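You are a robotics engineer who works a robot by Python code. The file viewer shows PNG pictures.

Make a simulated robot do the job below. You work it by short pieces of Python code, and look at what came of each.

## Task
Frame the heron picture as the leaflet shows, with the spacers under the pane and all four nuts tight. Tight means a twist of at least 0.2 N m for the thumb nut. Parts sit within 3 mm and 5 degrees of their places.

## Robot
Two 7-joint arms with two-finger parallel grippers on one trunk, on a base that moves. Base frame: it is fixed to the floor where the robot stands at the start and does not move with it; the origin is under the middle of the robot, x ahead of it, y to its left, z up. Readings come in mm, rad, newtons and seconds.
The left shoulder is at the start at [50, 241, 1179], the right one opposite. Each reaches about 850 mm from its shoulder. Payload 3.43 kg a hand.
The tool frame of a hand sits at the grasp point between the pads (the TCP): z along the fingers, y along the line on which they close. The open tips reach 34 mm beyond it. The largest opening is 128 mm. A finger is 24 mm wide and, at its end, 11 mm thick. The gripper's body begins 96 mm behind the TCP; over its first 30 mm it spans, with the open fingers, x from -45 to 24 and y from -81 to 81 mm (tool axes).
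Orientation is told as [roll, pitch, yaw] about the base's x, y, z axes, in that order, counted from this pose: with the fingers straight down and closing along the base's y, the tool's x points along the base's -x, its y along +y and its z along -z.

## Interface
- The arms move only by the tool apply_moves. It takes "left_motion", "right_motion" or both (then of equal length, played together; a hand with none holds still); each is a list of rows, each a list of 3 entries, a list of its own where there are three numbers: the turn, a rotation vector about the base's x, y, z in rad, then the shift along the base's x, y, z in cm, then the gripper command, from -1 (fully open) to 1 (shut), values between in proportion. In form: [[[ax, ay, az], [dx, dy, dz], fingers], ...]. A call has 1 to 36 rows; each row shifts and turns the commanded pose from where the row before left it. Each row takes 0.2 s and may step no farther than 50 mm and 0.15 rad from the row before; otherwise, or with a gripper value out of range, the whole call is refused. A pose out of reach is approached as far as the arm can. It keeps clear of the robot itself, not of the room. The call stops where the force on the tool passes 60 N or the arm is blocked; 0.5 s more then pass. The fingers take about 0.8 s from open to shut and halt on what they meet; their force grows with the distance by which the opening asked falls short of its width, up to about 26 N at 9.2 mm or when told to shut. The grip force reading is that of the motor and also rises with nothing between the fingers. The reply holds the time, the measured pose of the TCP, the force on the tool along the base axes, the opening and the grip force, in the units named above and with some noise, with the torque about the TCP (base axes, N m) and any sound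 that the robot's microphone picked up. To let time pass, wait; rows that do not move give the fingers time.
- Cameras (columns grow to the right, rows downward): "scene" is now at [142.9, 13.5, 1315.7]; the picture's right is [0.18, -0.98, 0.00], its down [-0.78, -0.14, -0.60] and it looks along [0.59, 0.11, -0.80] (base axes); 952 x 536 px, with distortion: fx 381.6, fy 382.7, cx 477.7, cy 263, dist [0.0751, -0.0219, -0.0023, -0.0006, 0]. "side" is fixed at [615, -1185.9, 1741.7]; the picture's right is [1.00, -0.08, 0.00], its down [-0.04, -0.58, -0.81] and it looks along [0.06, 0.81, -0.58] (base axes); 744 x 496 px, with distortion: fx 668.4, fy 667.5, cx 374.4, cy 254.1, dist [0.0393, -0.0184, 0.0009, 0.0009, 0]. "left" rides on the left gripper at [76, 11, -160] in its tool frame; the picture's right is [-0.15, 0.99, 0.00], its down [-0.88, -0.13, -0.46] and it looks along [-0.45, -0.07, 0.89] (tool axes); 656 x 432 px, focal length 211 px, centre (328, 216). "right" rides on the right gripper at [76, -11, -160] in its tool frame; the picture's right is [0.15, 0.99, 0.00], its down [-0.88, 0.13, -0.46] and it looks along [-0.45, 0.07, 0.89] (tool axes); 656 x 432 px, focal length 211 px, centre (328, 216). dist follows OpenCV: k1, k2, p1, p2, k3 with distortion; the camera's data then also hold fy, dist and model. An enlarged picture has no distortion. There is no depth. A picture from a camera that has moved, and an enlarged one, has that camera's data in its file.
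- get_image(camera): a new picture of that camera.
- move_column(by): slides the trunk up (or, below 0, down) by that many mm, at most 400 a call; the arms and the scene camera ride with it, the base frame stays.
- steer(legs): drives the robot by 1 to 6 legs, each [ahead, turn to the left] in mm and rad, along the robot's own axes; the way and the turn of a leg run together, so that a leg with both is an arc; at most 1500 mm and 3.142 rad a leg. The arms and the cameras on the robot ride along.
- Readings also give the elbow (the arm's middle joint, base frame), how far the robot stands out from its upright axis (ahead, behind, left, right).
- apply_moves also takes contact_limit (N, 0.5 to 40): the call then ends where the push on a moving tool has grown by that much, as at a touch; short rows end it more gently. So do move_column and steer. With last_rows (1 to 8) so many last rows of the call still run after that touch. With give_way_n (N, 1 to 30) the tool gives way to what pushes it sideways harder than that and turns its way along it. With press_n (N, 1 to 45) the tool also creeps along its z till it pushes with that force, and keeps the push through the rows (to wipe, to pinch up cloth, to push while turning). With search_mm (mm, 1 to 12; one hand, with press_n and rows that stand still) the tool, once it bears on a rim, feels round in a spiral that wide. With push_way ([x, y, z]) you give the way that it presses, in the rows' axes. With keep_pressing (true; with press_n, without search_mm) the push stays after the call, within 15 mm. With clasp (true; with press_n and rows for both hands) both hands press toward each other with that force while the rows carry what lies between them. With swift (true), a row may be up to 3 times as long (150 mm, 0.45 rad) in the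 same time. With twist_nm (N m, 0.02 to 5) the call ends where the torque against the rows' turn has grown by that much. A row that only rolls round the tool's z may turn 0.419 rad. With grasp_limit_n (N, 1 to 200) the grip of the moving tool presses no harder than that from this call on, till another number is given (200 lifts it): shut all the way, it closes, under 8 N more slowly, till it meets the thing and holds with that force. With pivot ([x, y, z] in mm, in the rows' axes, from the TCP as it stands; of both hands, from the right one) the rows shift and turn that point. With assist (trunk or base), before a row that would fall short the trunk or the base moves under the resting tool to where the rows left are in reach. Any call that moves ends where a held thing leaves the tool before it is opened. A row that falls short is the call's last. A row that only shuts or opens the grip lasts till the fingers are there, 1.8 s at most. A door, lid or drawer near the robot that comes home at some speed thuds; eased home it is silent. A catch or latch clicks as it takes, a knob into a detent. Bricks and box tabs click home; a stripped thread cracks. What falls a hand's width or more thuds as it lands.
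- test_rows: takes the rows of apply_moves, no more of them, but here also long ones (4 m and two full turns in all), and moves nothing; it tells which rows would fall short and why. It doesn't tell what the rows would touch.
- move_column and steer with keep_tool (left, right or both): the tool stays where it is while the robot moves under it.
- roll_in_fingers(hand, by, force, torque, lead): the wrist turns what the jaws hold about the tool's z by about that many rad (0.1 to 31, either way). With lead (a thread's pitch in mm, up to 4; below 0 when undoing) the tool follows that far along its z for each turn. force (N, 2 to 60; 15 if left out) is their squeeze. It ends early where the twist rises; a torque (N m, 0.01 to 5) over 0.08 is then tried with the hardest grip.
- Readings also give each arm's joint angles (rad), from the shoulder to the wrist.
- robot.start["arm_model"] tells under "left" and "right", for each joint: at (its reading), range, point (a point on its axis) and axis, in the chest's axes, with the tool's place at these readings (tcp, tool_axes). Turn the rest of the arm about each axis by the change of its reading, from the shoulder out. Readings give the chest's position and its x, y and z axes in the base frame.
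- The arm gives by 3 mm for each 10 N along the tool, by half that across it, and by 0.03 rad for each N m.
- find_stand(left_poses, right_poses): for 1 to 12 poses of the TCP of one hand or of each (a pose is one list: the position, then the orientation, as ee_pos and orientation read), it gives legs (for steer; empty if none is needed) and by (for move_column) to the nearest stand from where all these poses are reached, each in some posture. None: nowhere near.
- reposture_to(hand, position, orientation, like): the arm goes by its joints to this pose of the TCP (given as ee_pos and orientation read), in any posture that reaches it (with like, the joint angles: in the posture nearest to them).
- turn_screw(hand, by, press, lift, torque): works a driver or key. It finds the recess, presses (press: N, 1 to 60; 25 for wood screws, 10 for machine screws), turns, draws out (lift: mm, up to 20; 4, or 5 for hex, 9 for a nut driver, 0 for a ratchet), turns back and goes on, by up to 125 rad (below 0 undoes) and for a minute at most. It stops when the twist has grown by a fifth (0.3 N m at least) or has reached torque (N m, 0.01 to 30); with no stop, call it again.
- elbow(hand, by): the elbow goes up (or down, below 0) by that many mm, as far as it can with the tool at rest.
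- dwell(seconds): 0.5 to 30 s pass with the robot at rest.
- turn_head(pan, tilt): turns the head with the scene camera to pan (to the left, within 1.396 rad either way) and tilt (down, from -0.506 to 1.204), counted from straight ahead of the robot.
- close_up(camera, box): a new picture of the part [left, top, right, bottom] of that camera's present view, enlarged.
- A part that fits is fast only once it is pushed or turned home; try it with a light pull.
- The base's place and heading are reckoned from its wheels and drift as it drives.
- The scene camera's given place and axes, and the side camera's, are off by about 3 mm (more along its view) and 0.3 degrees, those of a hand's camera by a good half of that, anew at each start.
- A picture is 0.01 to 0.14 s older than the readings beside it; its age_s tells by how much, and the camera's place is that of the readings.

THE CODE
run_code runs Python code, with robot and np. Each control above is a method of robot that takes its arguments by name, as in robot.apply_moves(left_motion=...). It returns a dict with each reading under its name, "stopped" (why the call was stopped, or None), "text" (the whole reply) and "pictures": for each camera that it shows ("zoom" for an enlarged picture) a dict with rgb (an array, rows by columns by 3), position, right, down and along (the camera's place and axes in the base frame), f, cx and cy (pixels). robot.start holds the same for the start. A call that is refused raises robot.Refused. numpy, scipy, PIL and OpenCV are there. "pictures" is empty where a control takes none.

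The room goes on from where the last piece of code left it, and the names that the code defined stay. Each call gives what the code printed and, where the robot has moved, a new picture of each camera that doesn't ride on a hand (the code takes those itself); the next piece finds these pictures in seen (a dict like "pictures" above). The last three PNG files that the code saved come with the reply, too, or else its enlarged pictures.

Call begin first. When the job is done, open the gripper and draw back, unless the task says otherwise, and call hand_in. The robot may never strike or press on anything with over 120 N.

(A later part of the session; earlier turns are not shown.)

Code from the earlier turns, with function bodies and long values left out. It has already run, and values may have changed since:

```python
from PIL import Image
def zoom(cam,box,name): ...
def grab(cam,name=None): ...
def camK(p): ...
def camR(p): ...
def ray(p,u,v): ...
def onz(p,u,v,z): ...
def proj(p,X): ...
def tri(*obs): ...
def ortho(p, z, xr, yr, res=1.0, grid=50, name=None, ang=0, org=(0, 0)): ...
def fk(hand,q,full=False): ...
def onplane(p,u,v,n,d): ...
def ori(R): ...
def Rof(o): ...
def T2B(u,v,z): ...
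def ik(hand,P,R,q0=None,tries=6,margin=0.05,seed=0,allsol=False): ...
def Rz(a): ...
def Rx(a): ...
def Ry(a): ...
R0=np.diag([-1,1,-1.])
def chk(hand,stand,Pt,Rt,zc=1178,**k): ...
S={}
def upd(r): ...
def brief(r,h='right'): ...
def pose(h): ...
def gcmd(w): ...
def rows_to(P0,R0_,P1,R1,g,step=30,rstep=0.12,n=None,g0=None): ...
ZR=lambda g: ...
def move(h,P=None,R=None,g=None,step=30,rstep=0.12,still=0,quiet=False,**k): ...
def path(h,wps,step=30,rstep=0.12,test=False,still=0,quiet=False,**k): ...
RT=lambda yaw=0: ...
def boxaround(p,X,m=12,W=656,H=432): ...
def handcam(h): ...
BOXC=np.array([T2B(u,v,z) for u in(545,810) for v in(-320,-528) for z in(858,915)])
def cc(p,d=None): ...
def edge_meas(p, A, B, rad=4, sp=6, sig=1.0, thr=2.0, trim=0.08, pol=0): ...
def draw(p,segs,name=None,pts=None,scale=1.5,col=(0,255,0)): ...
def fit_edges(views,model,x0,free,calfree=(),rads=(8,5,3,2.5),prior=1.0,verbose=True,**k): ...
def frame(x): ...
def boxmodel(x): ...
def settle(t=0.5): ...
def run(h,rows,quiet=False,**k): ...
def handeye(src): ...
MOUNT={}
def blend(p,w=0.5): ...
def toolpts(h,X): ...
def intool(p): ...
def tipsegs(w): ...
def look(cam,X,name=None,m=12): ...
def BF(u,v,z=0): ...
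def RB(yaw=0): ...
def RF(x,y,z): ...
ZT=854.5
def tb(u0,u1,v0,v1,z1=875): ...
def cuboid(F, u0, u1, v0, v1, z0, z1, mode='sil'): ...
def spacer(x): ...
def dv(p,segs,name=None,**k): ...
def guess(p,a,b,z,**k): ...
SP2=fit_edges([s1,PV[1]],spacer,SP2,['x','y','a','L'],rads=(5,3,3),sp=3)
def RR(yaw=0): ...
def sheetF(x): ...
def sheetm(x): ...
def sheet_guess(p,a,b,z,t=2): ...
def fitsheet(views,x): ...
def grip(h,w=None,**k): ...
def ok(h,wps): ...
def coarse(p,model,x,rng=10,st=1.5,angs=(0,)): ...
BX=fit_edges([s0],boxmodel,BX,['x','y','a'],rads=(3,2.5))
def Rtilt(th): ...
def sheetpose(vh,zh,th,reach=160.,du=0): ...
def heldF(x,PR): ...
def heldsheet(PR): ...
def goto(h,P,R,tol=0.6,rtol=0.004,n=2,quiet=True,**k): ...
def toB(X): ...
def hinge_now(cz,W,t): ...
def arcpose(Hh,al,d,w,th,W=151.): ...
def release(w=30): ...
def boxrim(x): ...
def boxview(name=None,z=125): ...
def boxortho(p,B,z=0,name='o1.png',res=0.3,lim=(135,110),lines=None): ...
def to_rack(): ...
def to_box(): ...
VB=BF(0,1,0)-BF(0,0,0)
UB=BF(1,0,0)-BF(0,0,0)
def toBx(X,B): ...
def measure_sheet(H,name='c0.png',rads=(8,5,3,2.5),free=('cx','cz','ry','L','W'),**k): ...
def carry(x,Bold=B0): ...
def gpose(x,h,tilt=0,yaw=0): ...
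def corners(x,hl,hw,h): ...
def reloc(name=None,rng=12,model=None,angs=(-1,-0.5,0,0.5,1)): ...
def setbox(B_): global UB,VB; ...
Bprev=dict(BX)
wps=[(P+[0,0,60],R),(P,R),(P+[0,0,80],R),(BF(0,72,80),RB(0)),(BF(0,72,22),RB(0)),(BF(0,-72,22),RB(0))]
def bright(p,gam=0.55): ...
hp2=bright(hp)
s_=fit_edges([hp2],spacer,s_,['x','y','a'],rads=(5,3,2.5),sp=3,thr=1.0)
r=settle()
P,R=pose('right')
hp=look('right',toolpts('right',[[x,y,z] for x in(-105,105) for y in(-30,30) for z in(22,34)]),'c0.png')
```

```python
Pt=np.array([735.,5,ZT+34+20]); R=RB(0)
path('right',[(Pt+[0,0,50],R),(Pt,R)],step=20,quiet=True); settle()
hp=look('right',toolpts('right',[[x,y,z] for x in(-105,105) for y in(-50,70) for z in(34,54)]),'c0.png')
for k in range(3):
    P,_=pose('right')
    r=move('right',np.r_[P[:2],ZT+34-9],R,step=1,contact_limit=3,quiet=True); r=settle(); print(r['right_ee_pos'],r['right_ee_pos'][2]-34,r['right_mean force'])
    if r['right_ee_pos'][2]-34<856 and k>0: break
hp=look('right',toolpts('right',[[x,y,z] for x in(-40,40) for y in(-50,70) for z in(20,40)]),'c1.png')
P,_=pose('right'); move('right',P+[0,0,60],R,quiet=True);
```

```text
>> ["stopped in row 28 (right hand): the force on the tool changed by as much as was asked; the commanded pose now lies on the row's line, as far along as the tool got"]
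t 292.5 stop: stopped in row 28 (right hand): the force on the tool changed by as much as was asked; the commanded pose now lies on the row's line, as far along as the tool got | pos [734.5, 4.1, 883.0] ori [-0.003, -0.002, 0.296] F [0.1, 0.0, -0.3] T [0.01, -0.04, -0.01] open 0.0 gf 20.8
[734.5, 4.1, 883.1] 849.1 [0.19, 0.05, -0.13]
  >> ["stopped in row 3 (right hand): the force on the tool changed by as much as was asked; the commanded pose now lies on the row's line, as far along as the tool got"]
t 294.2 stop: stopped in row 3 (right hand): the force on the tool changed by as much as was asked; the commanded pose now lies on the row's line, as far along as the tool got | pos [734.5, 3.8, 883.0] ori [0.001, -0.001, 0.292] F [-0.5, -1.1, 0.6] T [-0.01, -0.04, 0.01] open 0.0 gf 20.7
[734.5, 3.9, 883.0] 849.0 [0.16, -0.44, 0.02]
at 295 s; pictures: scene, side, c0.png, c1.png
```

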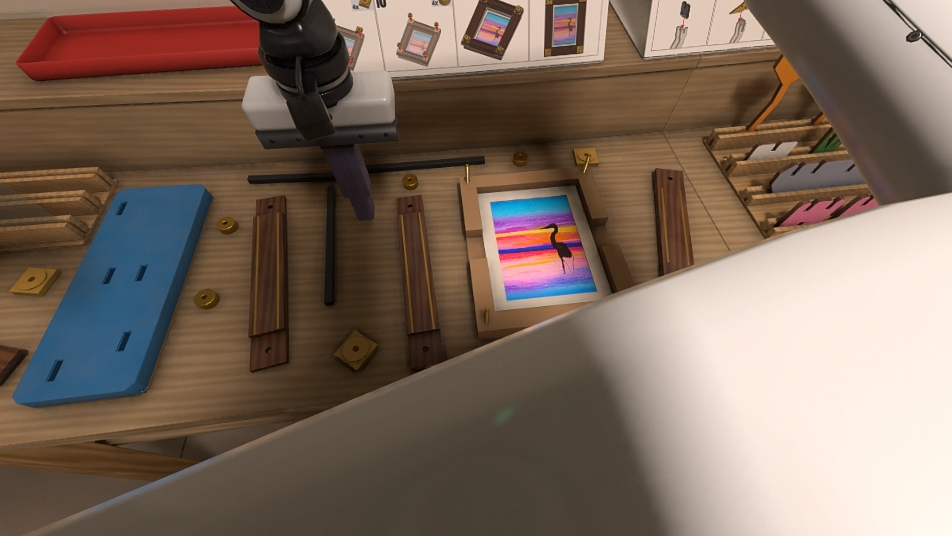

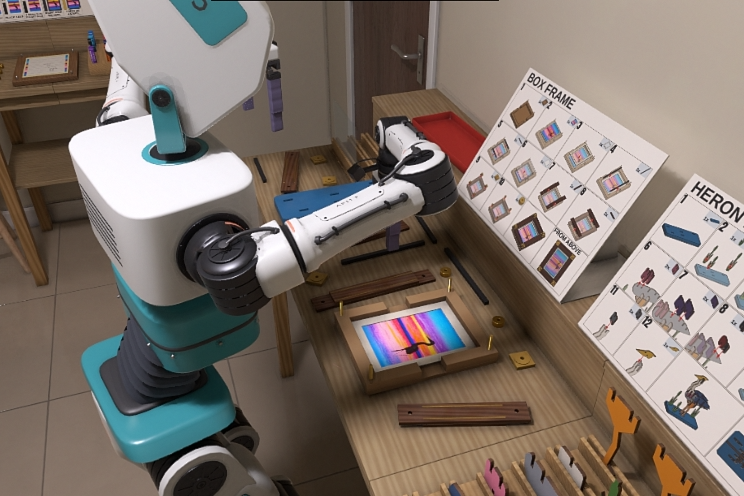

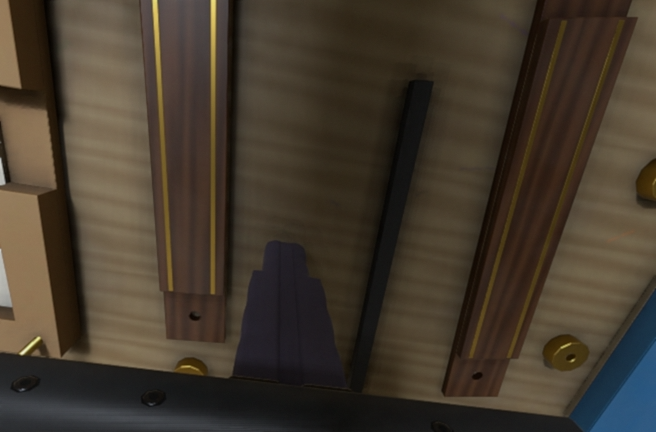

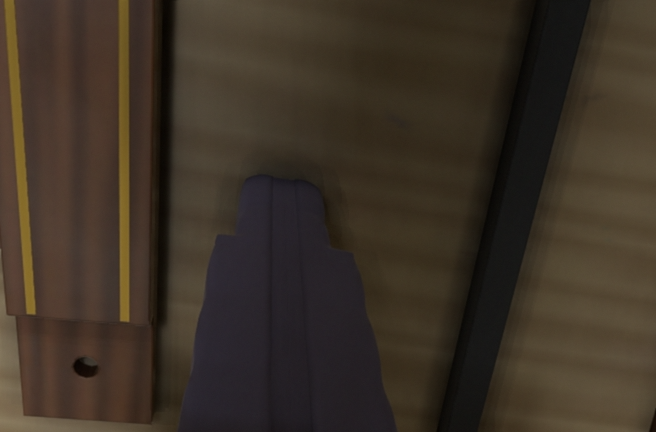

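```python
ZT=850.0
for px in[(520/1.5,78/1.5),(447/1.5,590/1.5),(261/1.5,459/1.5),(695/1.5,582/1.5)]: print('before',onz(cc(hp2),*px,860))
goto('right',np.array([722.,50,ZT+34+50]),Rz(np.radians(20))@R0,g=gcmd(40),n=0)
s_.update(z=ZT,x=716,y=60)
hp=look('right',corners(s_,115,45,10)); hpb=bright(hp); Image.fromarray(hpb['rgb']).save('c0.png')
s1=look('scene',corners(s_,115,45,10),'c1.png')
import os; print(sorted(os.listdir('.'))[-40:])
```

```text
before [629.74  -2.24 860.  ]
before [819.9   73.99 860.  ]
before [799.06 -26.49 860.  ]
before [758.75 172.82 860.  ]
['.link', '.mark', '.new', '.shown', 'c0.png', 'c1.png', 'c2.png', 'c6.png', 'l.png', 'now.json', 'o1.png', 'o2.png', 'pics', 'printed.txt', 'r.png', 'z1.png', 'z2.png', 'z3.png']
at 297 s; pictures: scene, side, c0.png, c1.png
```

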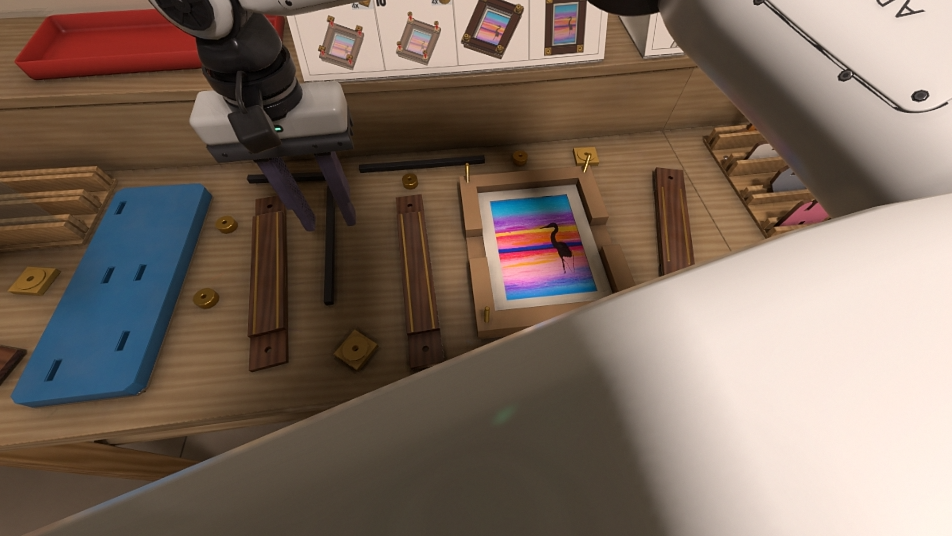

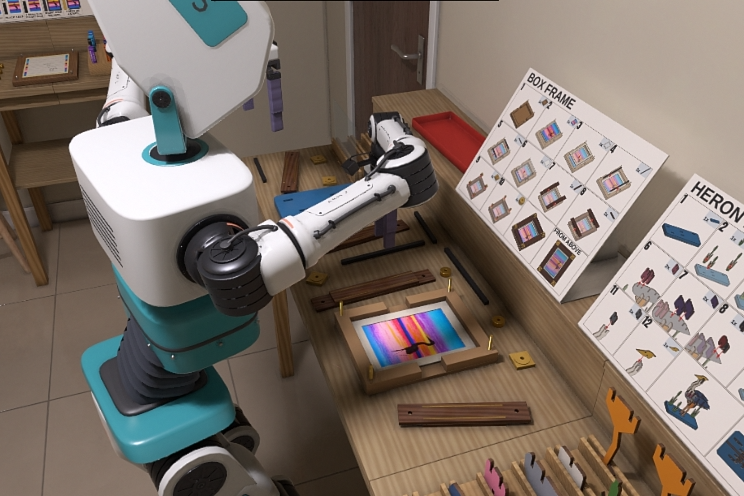

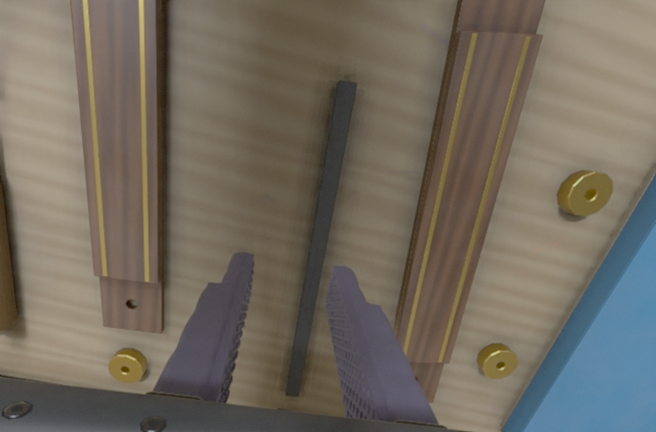

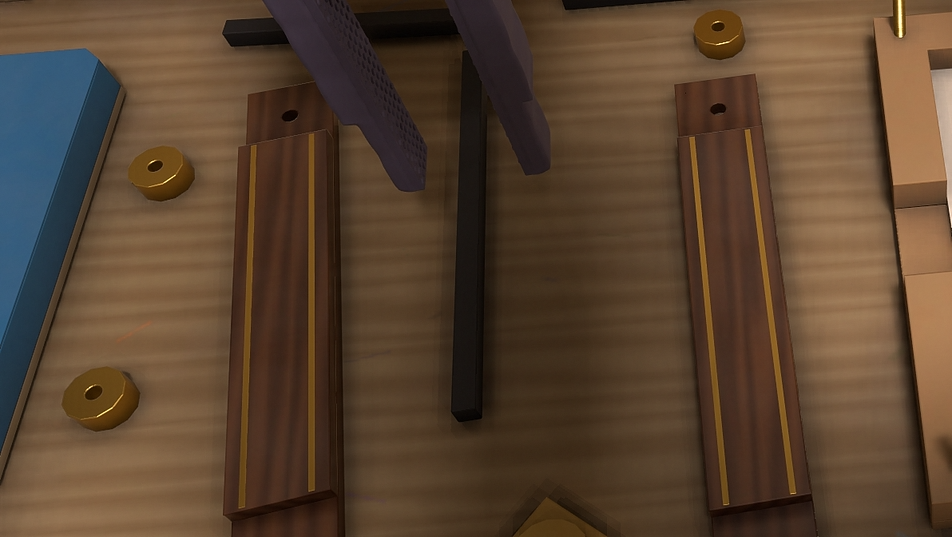

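```python
s_=guess(hpb,(346,82),(293,395),860,w=10,h=10); s_['L']=202; s_['z']=ZT
s_=fit_edges([hpb],spacer,s_,['x','y','a','L'],rads=(4,2.5),sp=3,thr=1.0)
P,R=gpose(s_,14)
goto('right',P,R,n=1,step=10,quiet=False)
hp=look('right',toolpts('right',[[x,y,z] for x in(-40,40) for y in(-40,40) for z in(20,45)])); dv(bright(hp),spacer(s_),'c0.png')
r=move('right',P-[0,0,12.5],R,step=1,contact_limit=2.5); r=settle(); print(r['right_ee_pos'],r['right_ee_pos'][2]-34,r['right_mean force'])
hp=look('right',toolpts('right',[[x,y,z] for x in(-40,40) for y in(-40,40) for z in(20,45)])); dv(bright(hp),spacer(s_),'c1.png')
```

```text
{'x': np.float64(719.05), 'y': np.float64(67.02), 'a': np.float64(20.78), 'L': np.float64(203.38)} n 109 med [0.14] {}
t 300.2 stop: None | pos [719.9, 67.9, 897.2] ori [-0.002, 0.004, 0.364] F [-0.4, 0.3, 0.6] T [0.02, 0.05, 0.01] open 39.9 gf 0.0
t 303.0 stop: None | pos [718.4, 66.5, 885.1] ori [-0.002, 0.004, 0.364] F [-0.4, -0.5, 0.3] T [-0.03, 0.0, 0.03] open 39.9 gf 0.0
[718.4, 66.6, 885.1] 851.1 [-0.27, 0.2, -0.17]
at 303 s; pictures: scene, side, c0.png, c1.png
```

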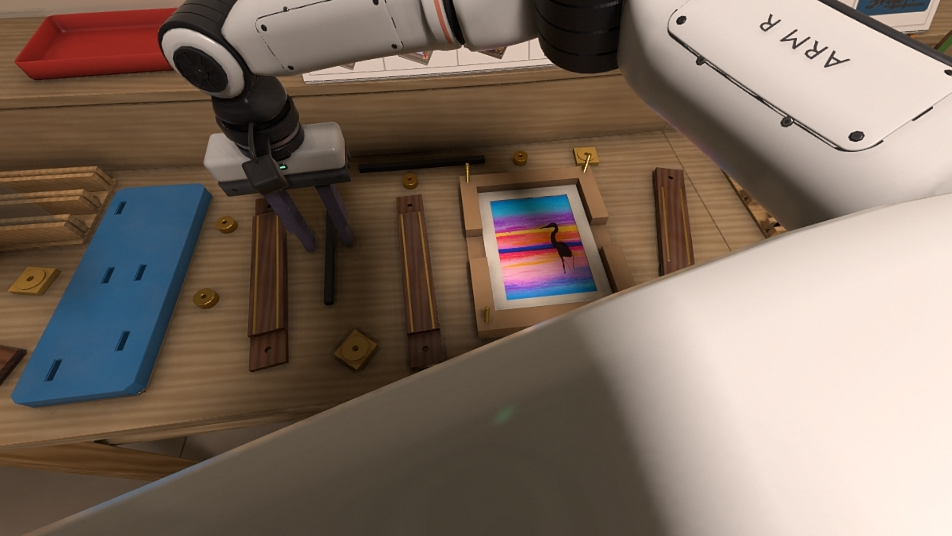

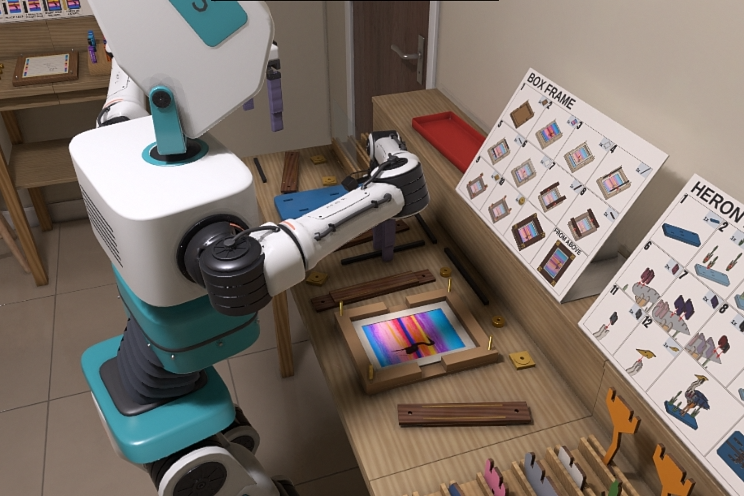

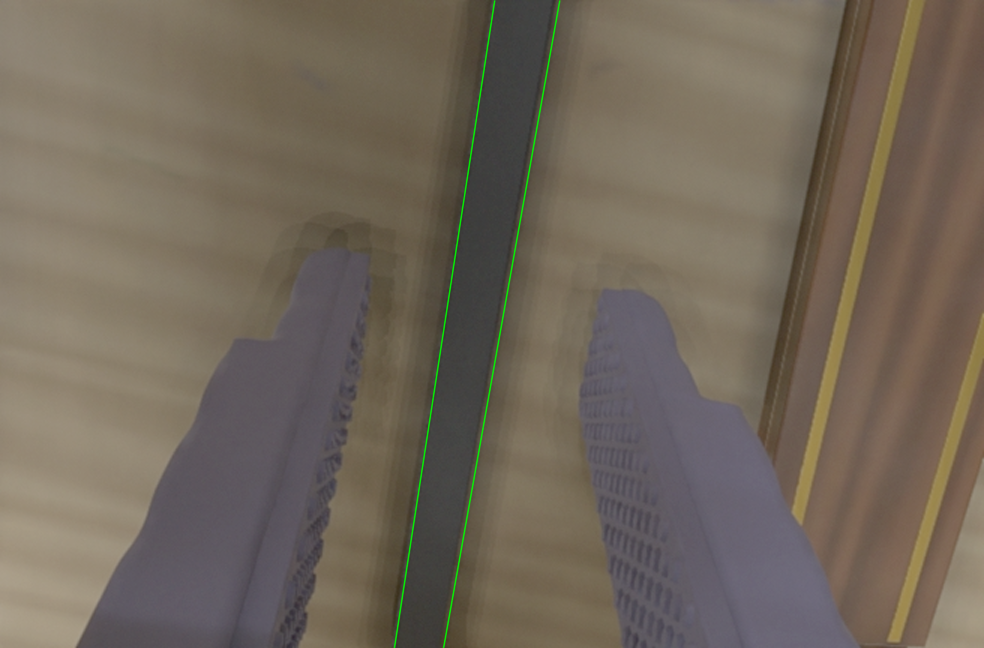

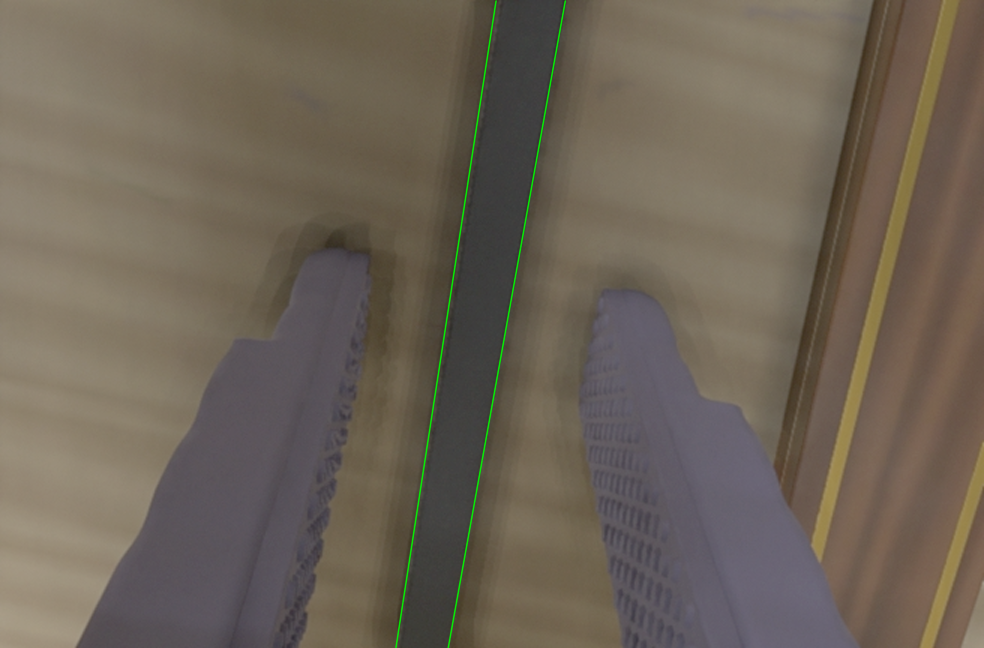

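```python
r=grip('right',grasp_limit_n=12); r=settle(); print(r['right_mean force'],r['right_opening'],r['right_gripper_force'])
if 6<r['right_opening']<12:
    P,R=pose('right'); move('right',P+[0,0,80],R,step=10); settle()
hp=look('right',toolpts('right',[[x,y,z] for x in(-105,105) for y in(-30,30) for z in(22,34)]),'c0.png')
```

```text
t 305.8 stop: None | pos [718.1, 66.6, 885.0] ori [0.004, 0.0, 0.359] F [-0.5, -0.5, 0.5] T [0.0, 0.0, 0.02] open 9.0 gf 15.4
[-0.06, 0.18, -0.31] 9.0 15.1
t 308.3 stop: None | pos [719.4, 64.7, 966.0] ori [0.003, 0.003, 0.358] F [0.4, -0.5, 0.0] T [-0.04, -0.02, 0.02] open 9.0 gf 15.2
at 309 s; pictures: scene, side, c0.png
```

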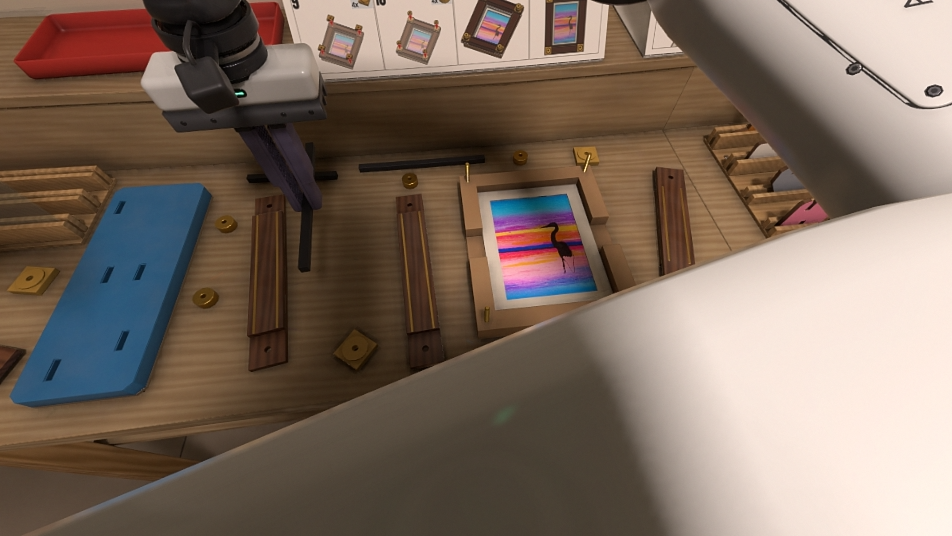

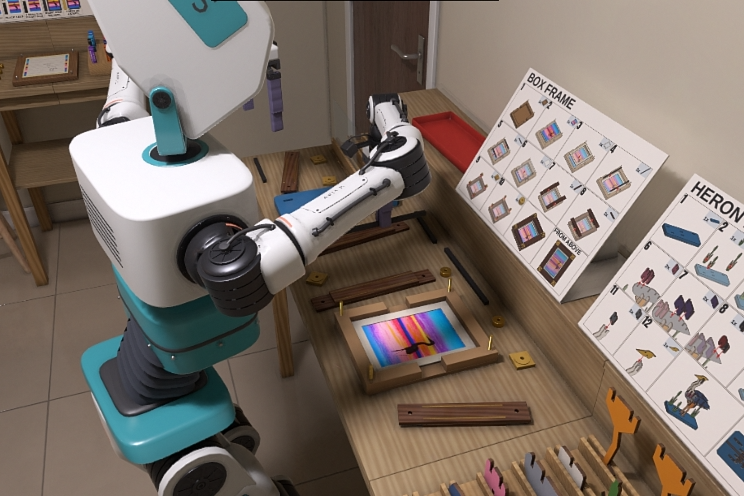

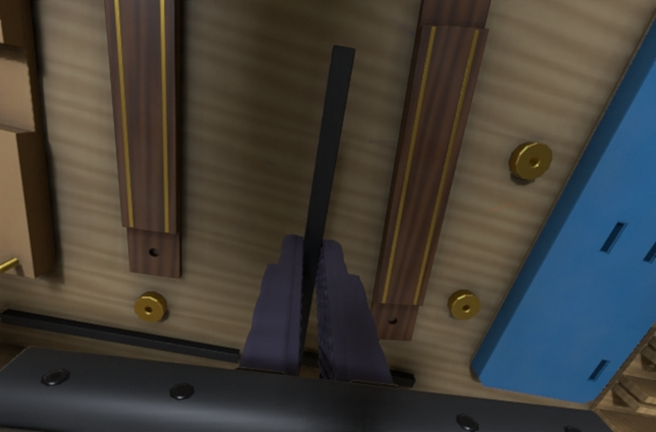

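```python
def heldbar(PR): return lambda x:cuboid(heldF(x,PR),-x['L']/2,x['L']/2,-5,5,-5,5)
def campose(p):
    # tool pose that goes with the camera pose of a hand picture
    t,Rm=MOUNT[p['cam']]; R=camR(p).T@Rm.T; u_,s,vt=np.linalg.svd(R); R=u_@vt; return np.array(p['position'])-R@t,R
def measure_bar(H,Xw,name='c0.png',free=('cx','cy','rz'),bfree=('x','y','a','z'),scene=True,model=None):
    hp=bright(look('right',Xw,m=6),0.7); PR=campose(hp)
    H2=fit_edges([hp],heldbar(PR),H,list(free),rads=(5,3,2.5),sp=3,thr=1.2)
    Bh=fit_edges([hp],model or boxrim,BX,list(bfree),rads=(5,3,2.5),thr=1.2)
    F=heldF(H2,PR); e=[toBx(F(a,0,5),Bh) for a in(-H2['L']/2,H2['L']/2)]; print('hand: ends',e,'mid',(e[0]+e[1])/2)
    dv(hp,heldbar(PR)(H2)+(model or boxrim)(Bh),name)
    return H2,Bh,e
goto('right',BF(0,68,35+45),RB(0),n=0)
goto('right',BF(0,68,35+4),RB(0),n=1,step=8,quiet=False)
HB=dict(cx=0,cy=0,cz=30,rx=0,ry=0,rz=0,L=202.5)
XW=np.array([BF(u,v,0) for u in(-128,110) for v in(-20,103)])
HB,Bh,e=measure_bar(HB,XW)
s1=look('scene',np.r_[toolpts('right',[[x,0,28] for x in(-105,105)]),BOXC]); PR=pose('right')
dv(s1,heldbar(PR)(HB),'c1.png',scale=1.2);
```

```text
t 314.2 stop: None | pos [738.9, -163.9, 919.4] ori [-0.005, 0.005, 0.284] F [0.1, -0.1, 0.1] T [-0.01, -0.04, -0.03] open 9.0 gf 15.3
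{'cx': np.float64(-0.21), 'cy': np.float64(0.81), 'rz': np.float64(-0.48)} n 72 med [0.28] {}
{'x': np.float64(758.25), 'y': np.float64(-227.89), 'a': np.float64(16.47), 'z': np.float64(877.7)} n 275 med [0.21] {}
hand: ends [array([101.08,  68.62,   6.13]), array([-101.42,   67.72,    7.32])] mid [-0.17 68.17  6.73]
at 314 s; pictures: scene, side, c0.png, c1.png
```

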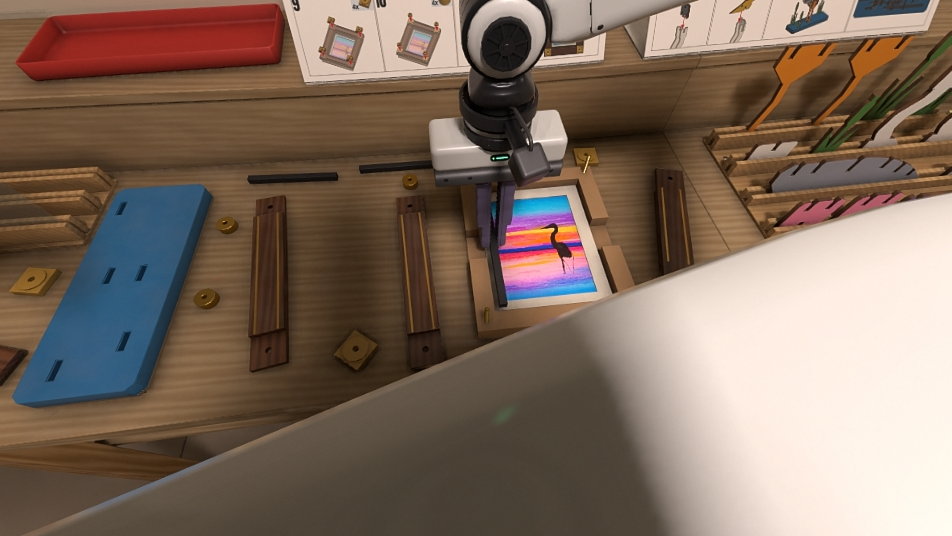

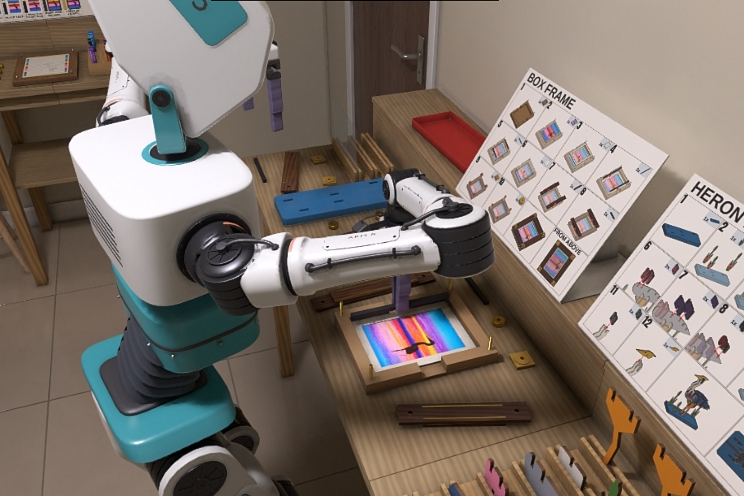

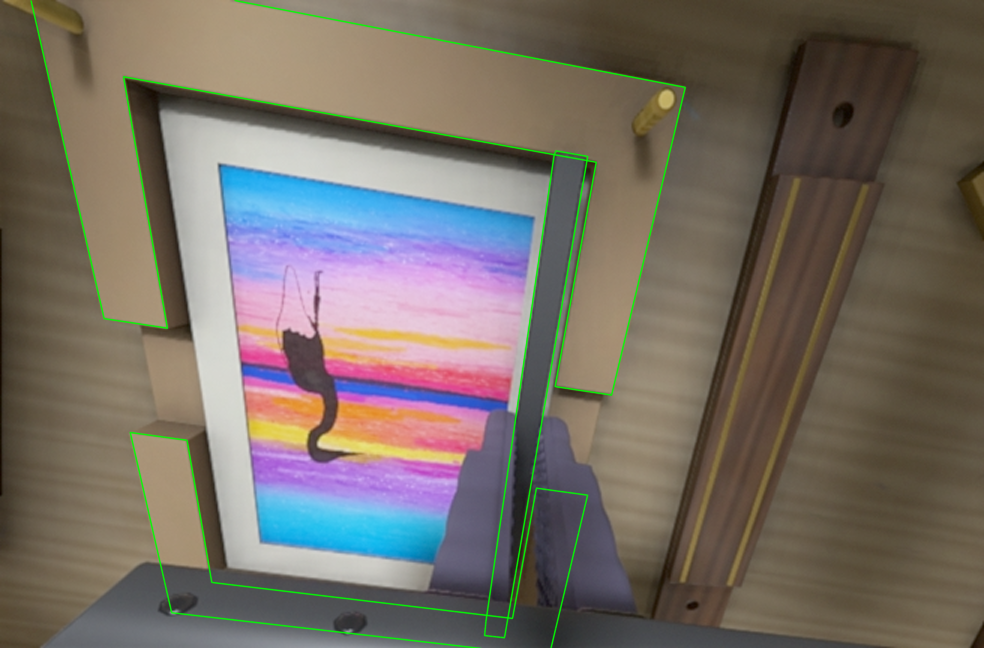

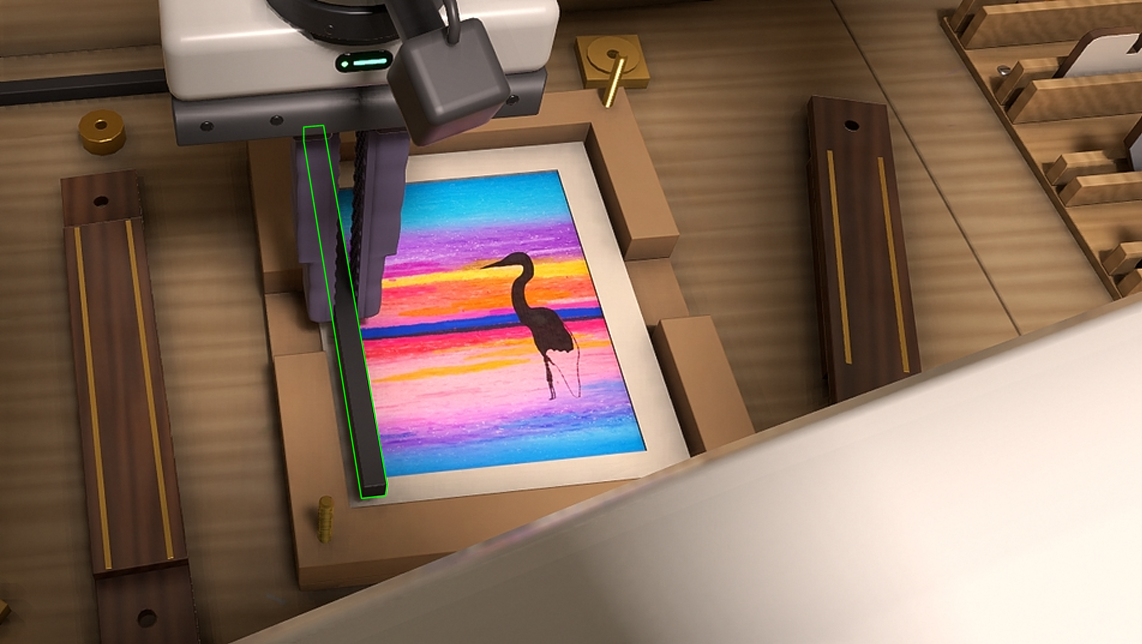

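```python
P,R=pose('right')
r=move('right',P+[0,0,-12]+VB*2+UB*0.2,Rz(np.radians(-0.25))@R,step=1.5,contact_limit=2.5); settle()
HB,Bh,e=measure_bar(HB,XW,free=('cx','cy','rz'))
```

```text
t 316.4 stop: None | pos [739.0, -160.5, 907.8] ori [-0.007, 0.001, 0.282] F [-0.9, -0.4, 2.0] T [0.02, -0.19, -0.05] open 9.0 gf 15.7
{'cx': np.float64(1.53), 'cy': np.float64(0.76), 'rz': np.float64(-0.36)} n 49 med [0.13] {}
{'x': np.float64(757.74), 'y': np.float64(-227.97), 'a': np.float64(16.47), 'z': np.float64(877.4)} n 288 med [0.23] {}
hand: ends [array([100.58,  70.52,  -4.49]), array([-101.92,   70.35,   -4.48])] mid [-0.67 70.44 -4.49]
at 317 s; pictures: scene, side, c0.png
```

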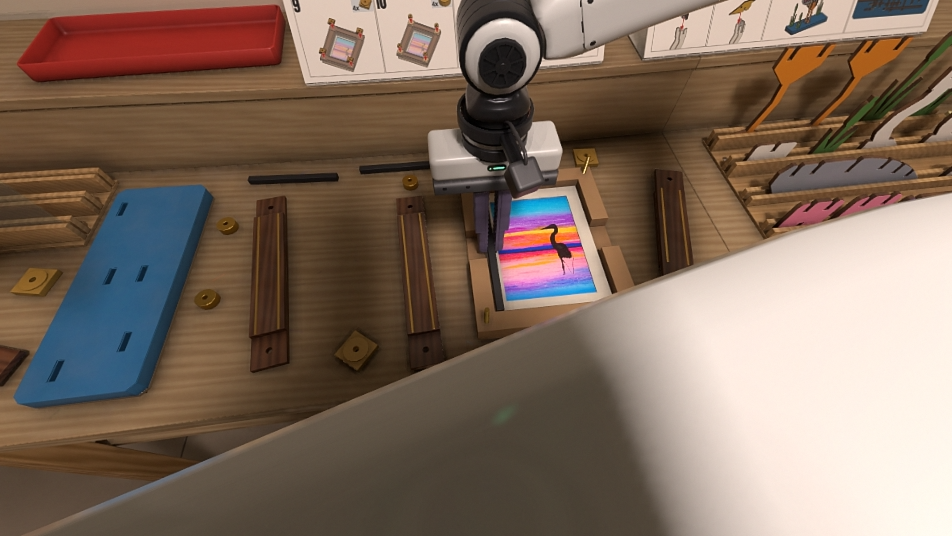

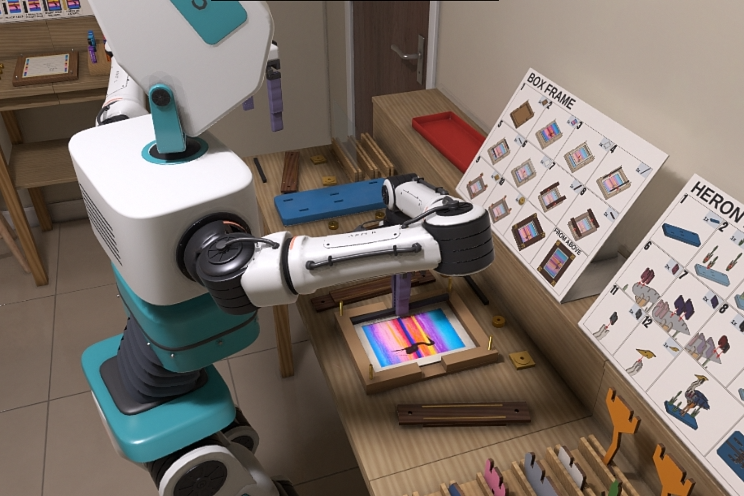

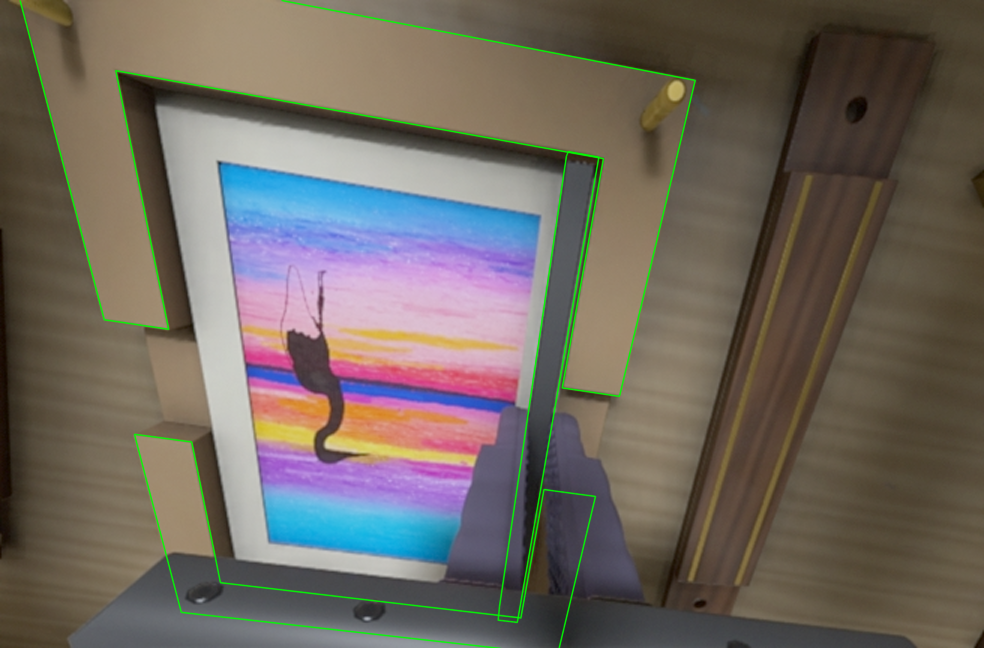

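```python
def nearend(u=-100,v=70,name='c0.png'):
    hp=bright(look('right',np.array([BF(u+a,v+b,0) for a in(-14,14) for b in(-18,18)]),m=2),0.7); Image.fromarray(hp['rgb']).save(name); return hp
hp=nearend(name='c0.png'); print(hp['f'])
r=settle(1); print(r['right_mean force'],r['right_wrist_torque'])
P,R=pose('right')
r=move('right',P-UB*1.6+[0,0,0.5],R,step=0.4); r=settle(1); print(r['right_ee_pos'],r['right_mean force'],r['right_wrist_torque'])
hp=nearend(name='c1.png')
look('side',np.array([BF(u,v,0) for u in(-110,110) for v in(40,100)]),'c2.png');
```

```text
1602.2
[-0.12, -0.44, 1.57] [0.06, -0.19, -0.02]
t 318.9 stop: None | pos [737.7, -161.5, 907.9] ori [-0.004, 0.004, 0.286] F [0.7, -0.3, -0.3] T [0.04, -0.02, 0.0] open 9.0 gf 15.5
[737.7, -161.4, 908.0] [0.39, 0.21, 0.04] [-0.01, 0.02, -0.01]
at 320 s; pictures: scene, side, c0.png, c1.png, c2.png
```

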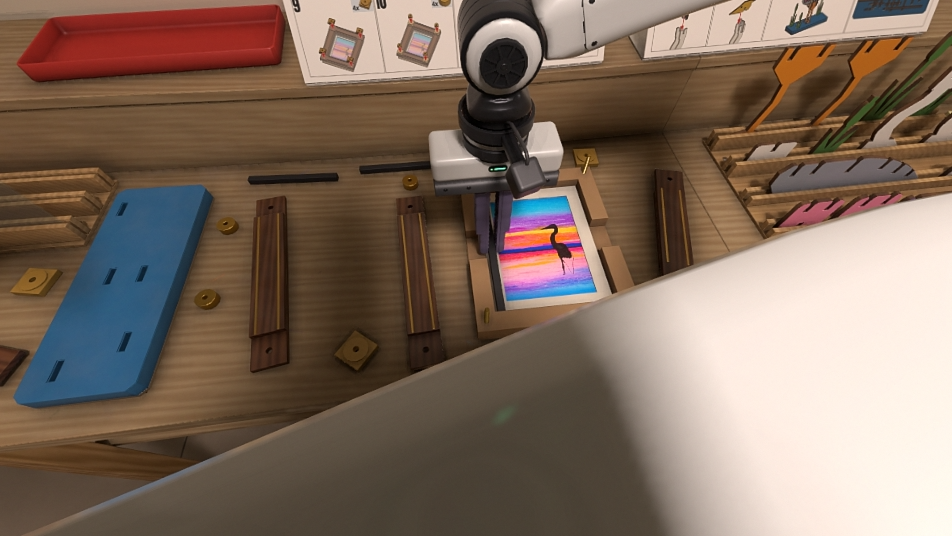

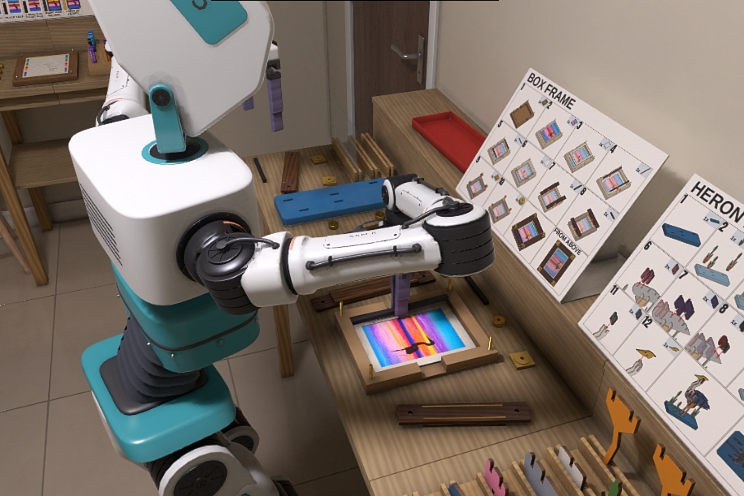

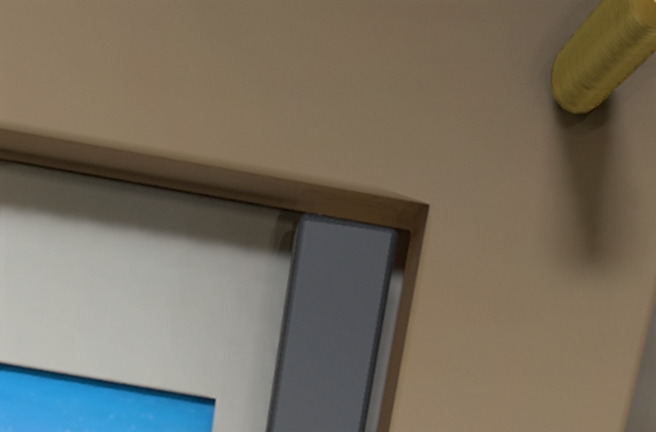

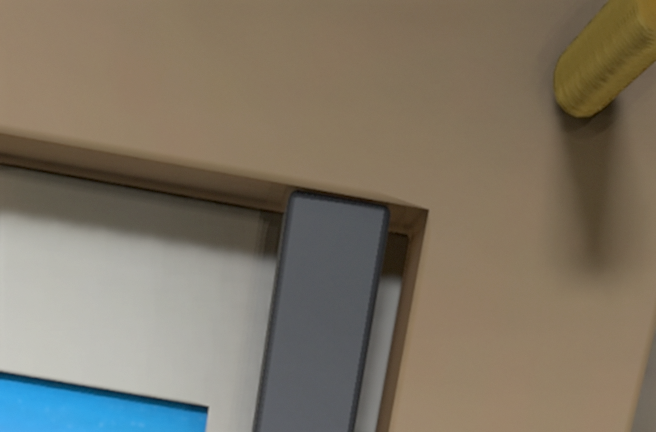

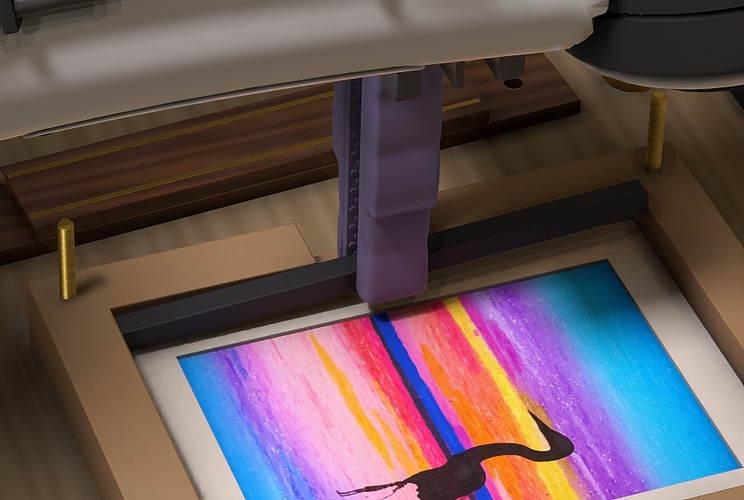

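```python
P,R=pose('right')
r=move('right',P+VB*1.8+UB*0.5+[0,0,-5],R,step=0.8,contact_limit=3); settle()
P,R=pose('right')
r=move('right',P+[0,0,-7],R,step=0.6,contact_limit=3.5); r=settle(); print(toB(r['right_ee_pos']),r['right_mean force'],r['right_wrist_torque'])
hp=nearend(name='c1.png')
look('side',np.array([BF(u,v,0) for u in(-110,110) for v in(40,100)]),'c2.png');
```

```text
t 321.6 stop: None | pos [736.5, -160.0, 904.1] ori [-0.004, 0.012, 0.287] F [0.8, -0.3, 2.5] T [-0.08, 0.21, 0.06] open 9.0 gf 15.3
  >> ["stopped in row 7 (right hand): the force on the tool changed by as much as was asked; the commanded pose now lies on the row's line, as far along as the tool got"]
t 324.0 stop: stopped in row 7 (right hand): the force on the tool changed by as much as was asked; the commanded pose now lies on the row's line, as far along as the tool got | pos [737.8, -160.3, 901.0] ori [-0.006, 0.009, 0.284] F [0.0, -0.5, 1.4] T [-0.04, 0.12, -0.03] open 9.0 gf 14.9
[-0.89 71.19 22.7 ] [0.27, -0.3, 1.17] [0.01, 0.09, 0.01]
at 325 s; pictures: scene, side, c1.png, c2.png
```

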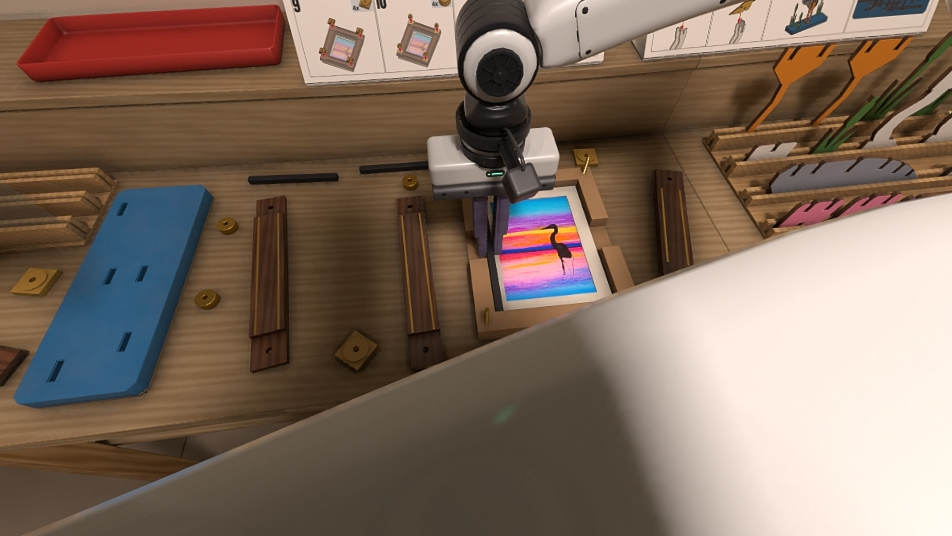

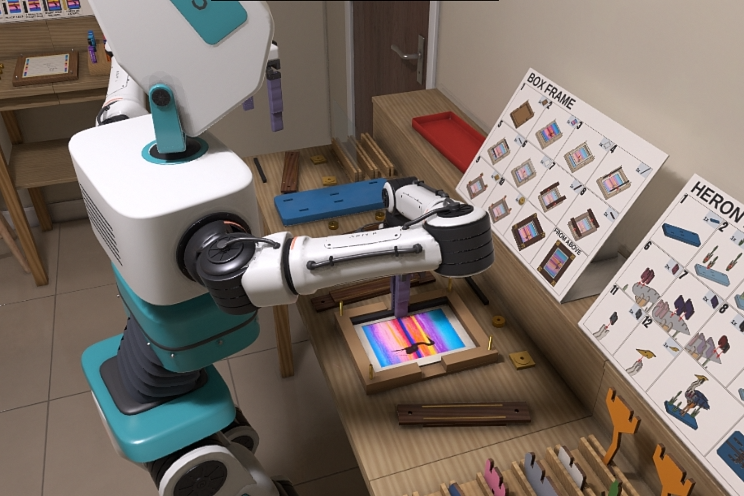

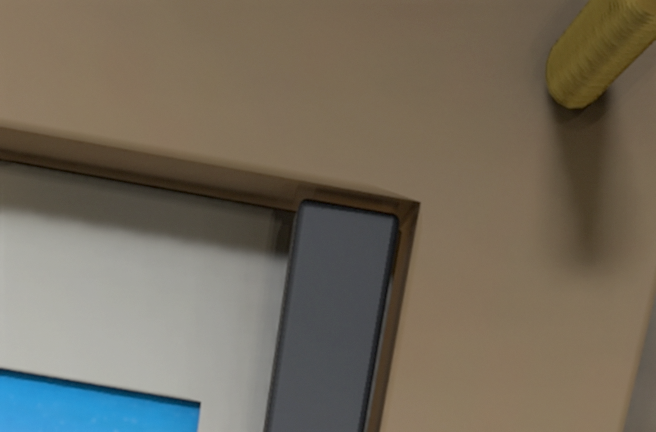

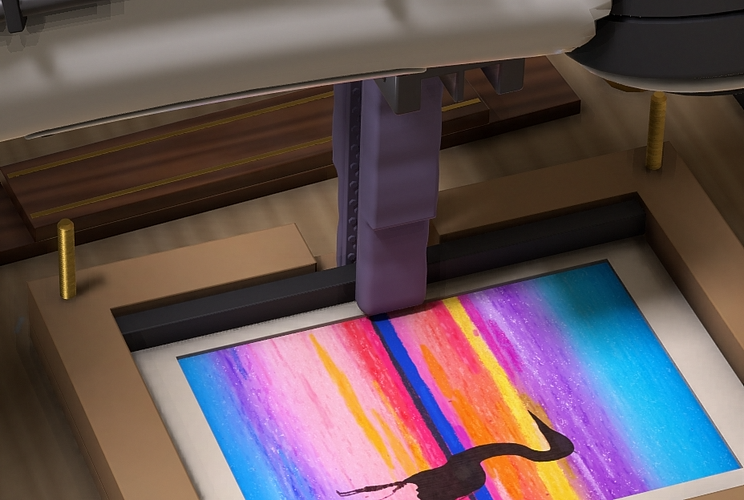

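```python
grip('right',18); settle()
P,R=pose('right'); move('right',P+[0,0,30],R,step=5,quiet=True); move('right',P+[0,0,90],R,quiet=True)
move('right',BF(0,-90,150),RB(0),quiet=True); settle()
s2_=carry(SP2); s2_.update(z=ZT,L=203)
s1=look('scene',np.r_[corners(s2_,115,45,10),BOXC]); 
s2_=coarse(s1,spacer,s2_,rng=8,st=1); s2_=fit_edges([s1],spacer,s2_,['x','y','a'],rads=(4,2.5),sp=3)
dv(s1,spacer(s2_),'c0.png',scale=1.3); print(toB([s2_['x'],s2_['y'],ZT]))
sl=look('scene',np.array([BF(u,v,z) for u in(200,330) for v in(-100,350) for z in(-28,330)]),'c1.png')
```

```text
t 325.3 stop: None | pos [737.6, -160.3, 901.1] ori [-0.006, 0.009, 0.284] F [-0.1, 0.6, 0.6] T [-0.03, 0.02, -0.01] open 18.4 gf 0.0
{'x': np.float64(889.98), 'y': np.float64(-25.48), 'a': np.float64(106.8)} n 130 med [0.29] {}
[183.63 156.75 -28.4 ]
at 331 s; pictures: scene, side, c0.png, c1.png
```

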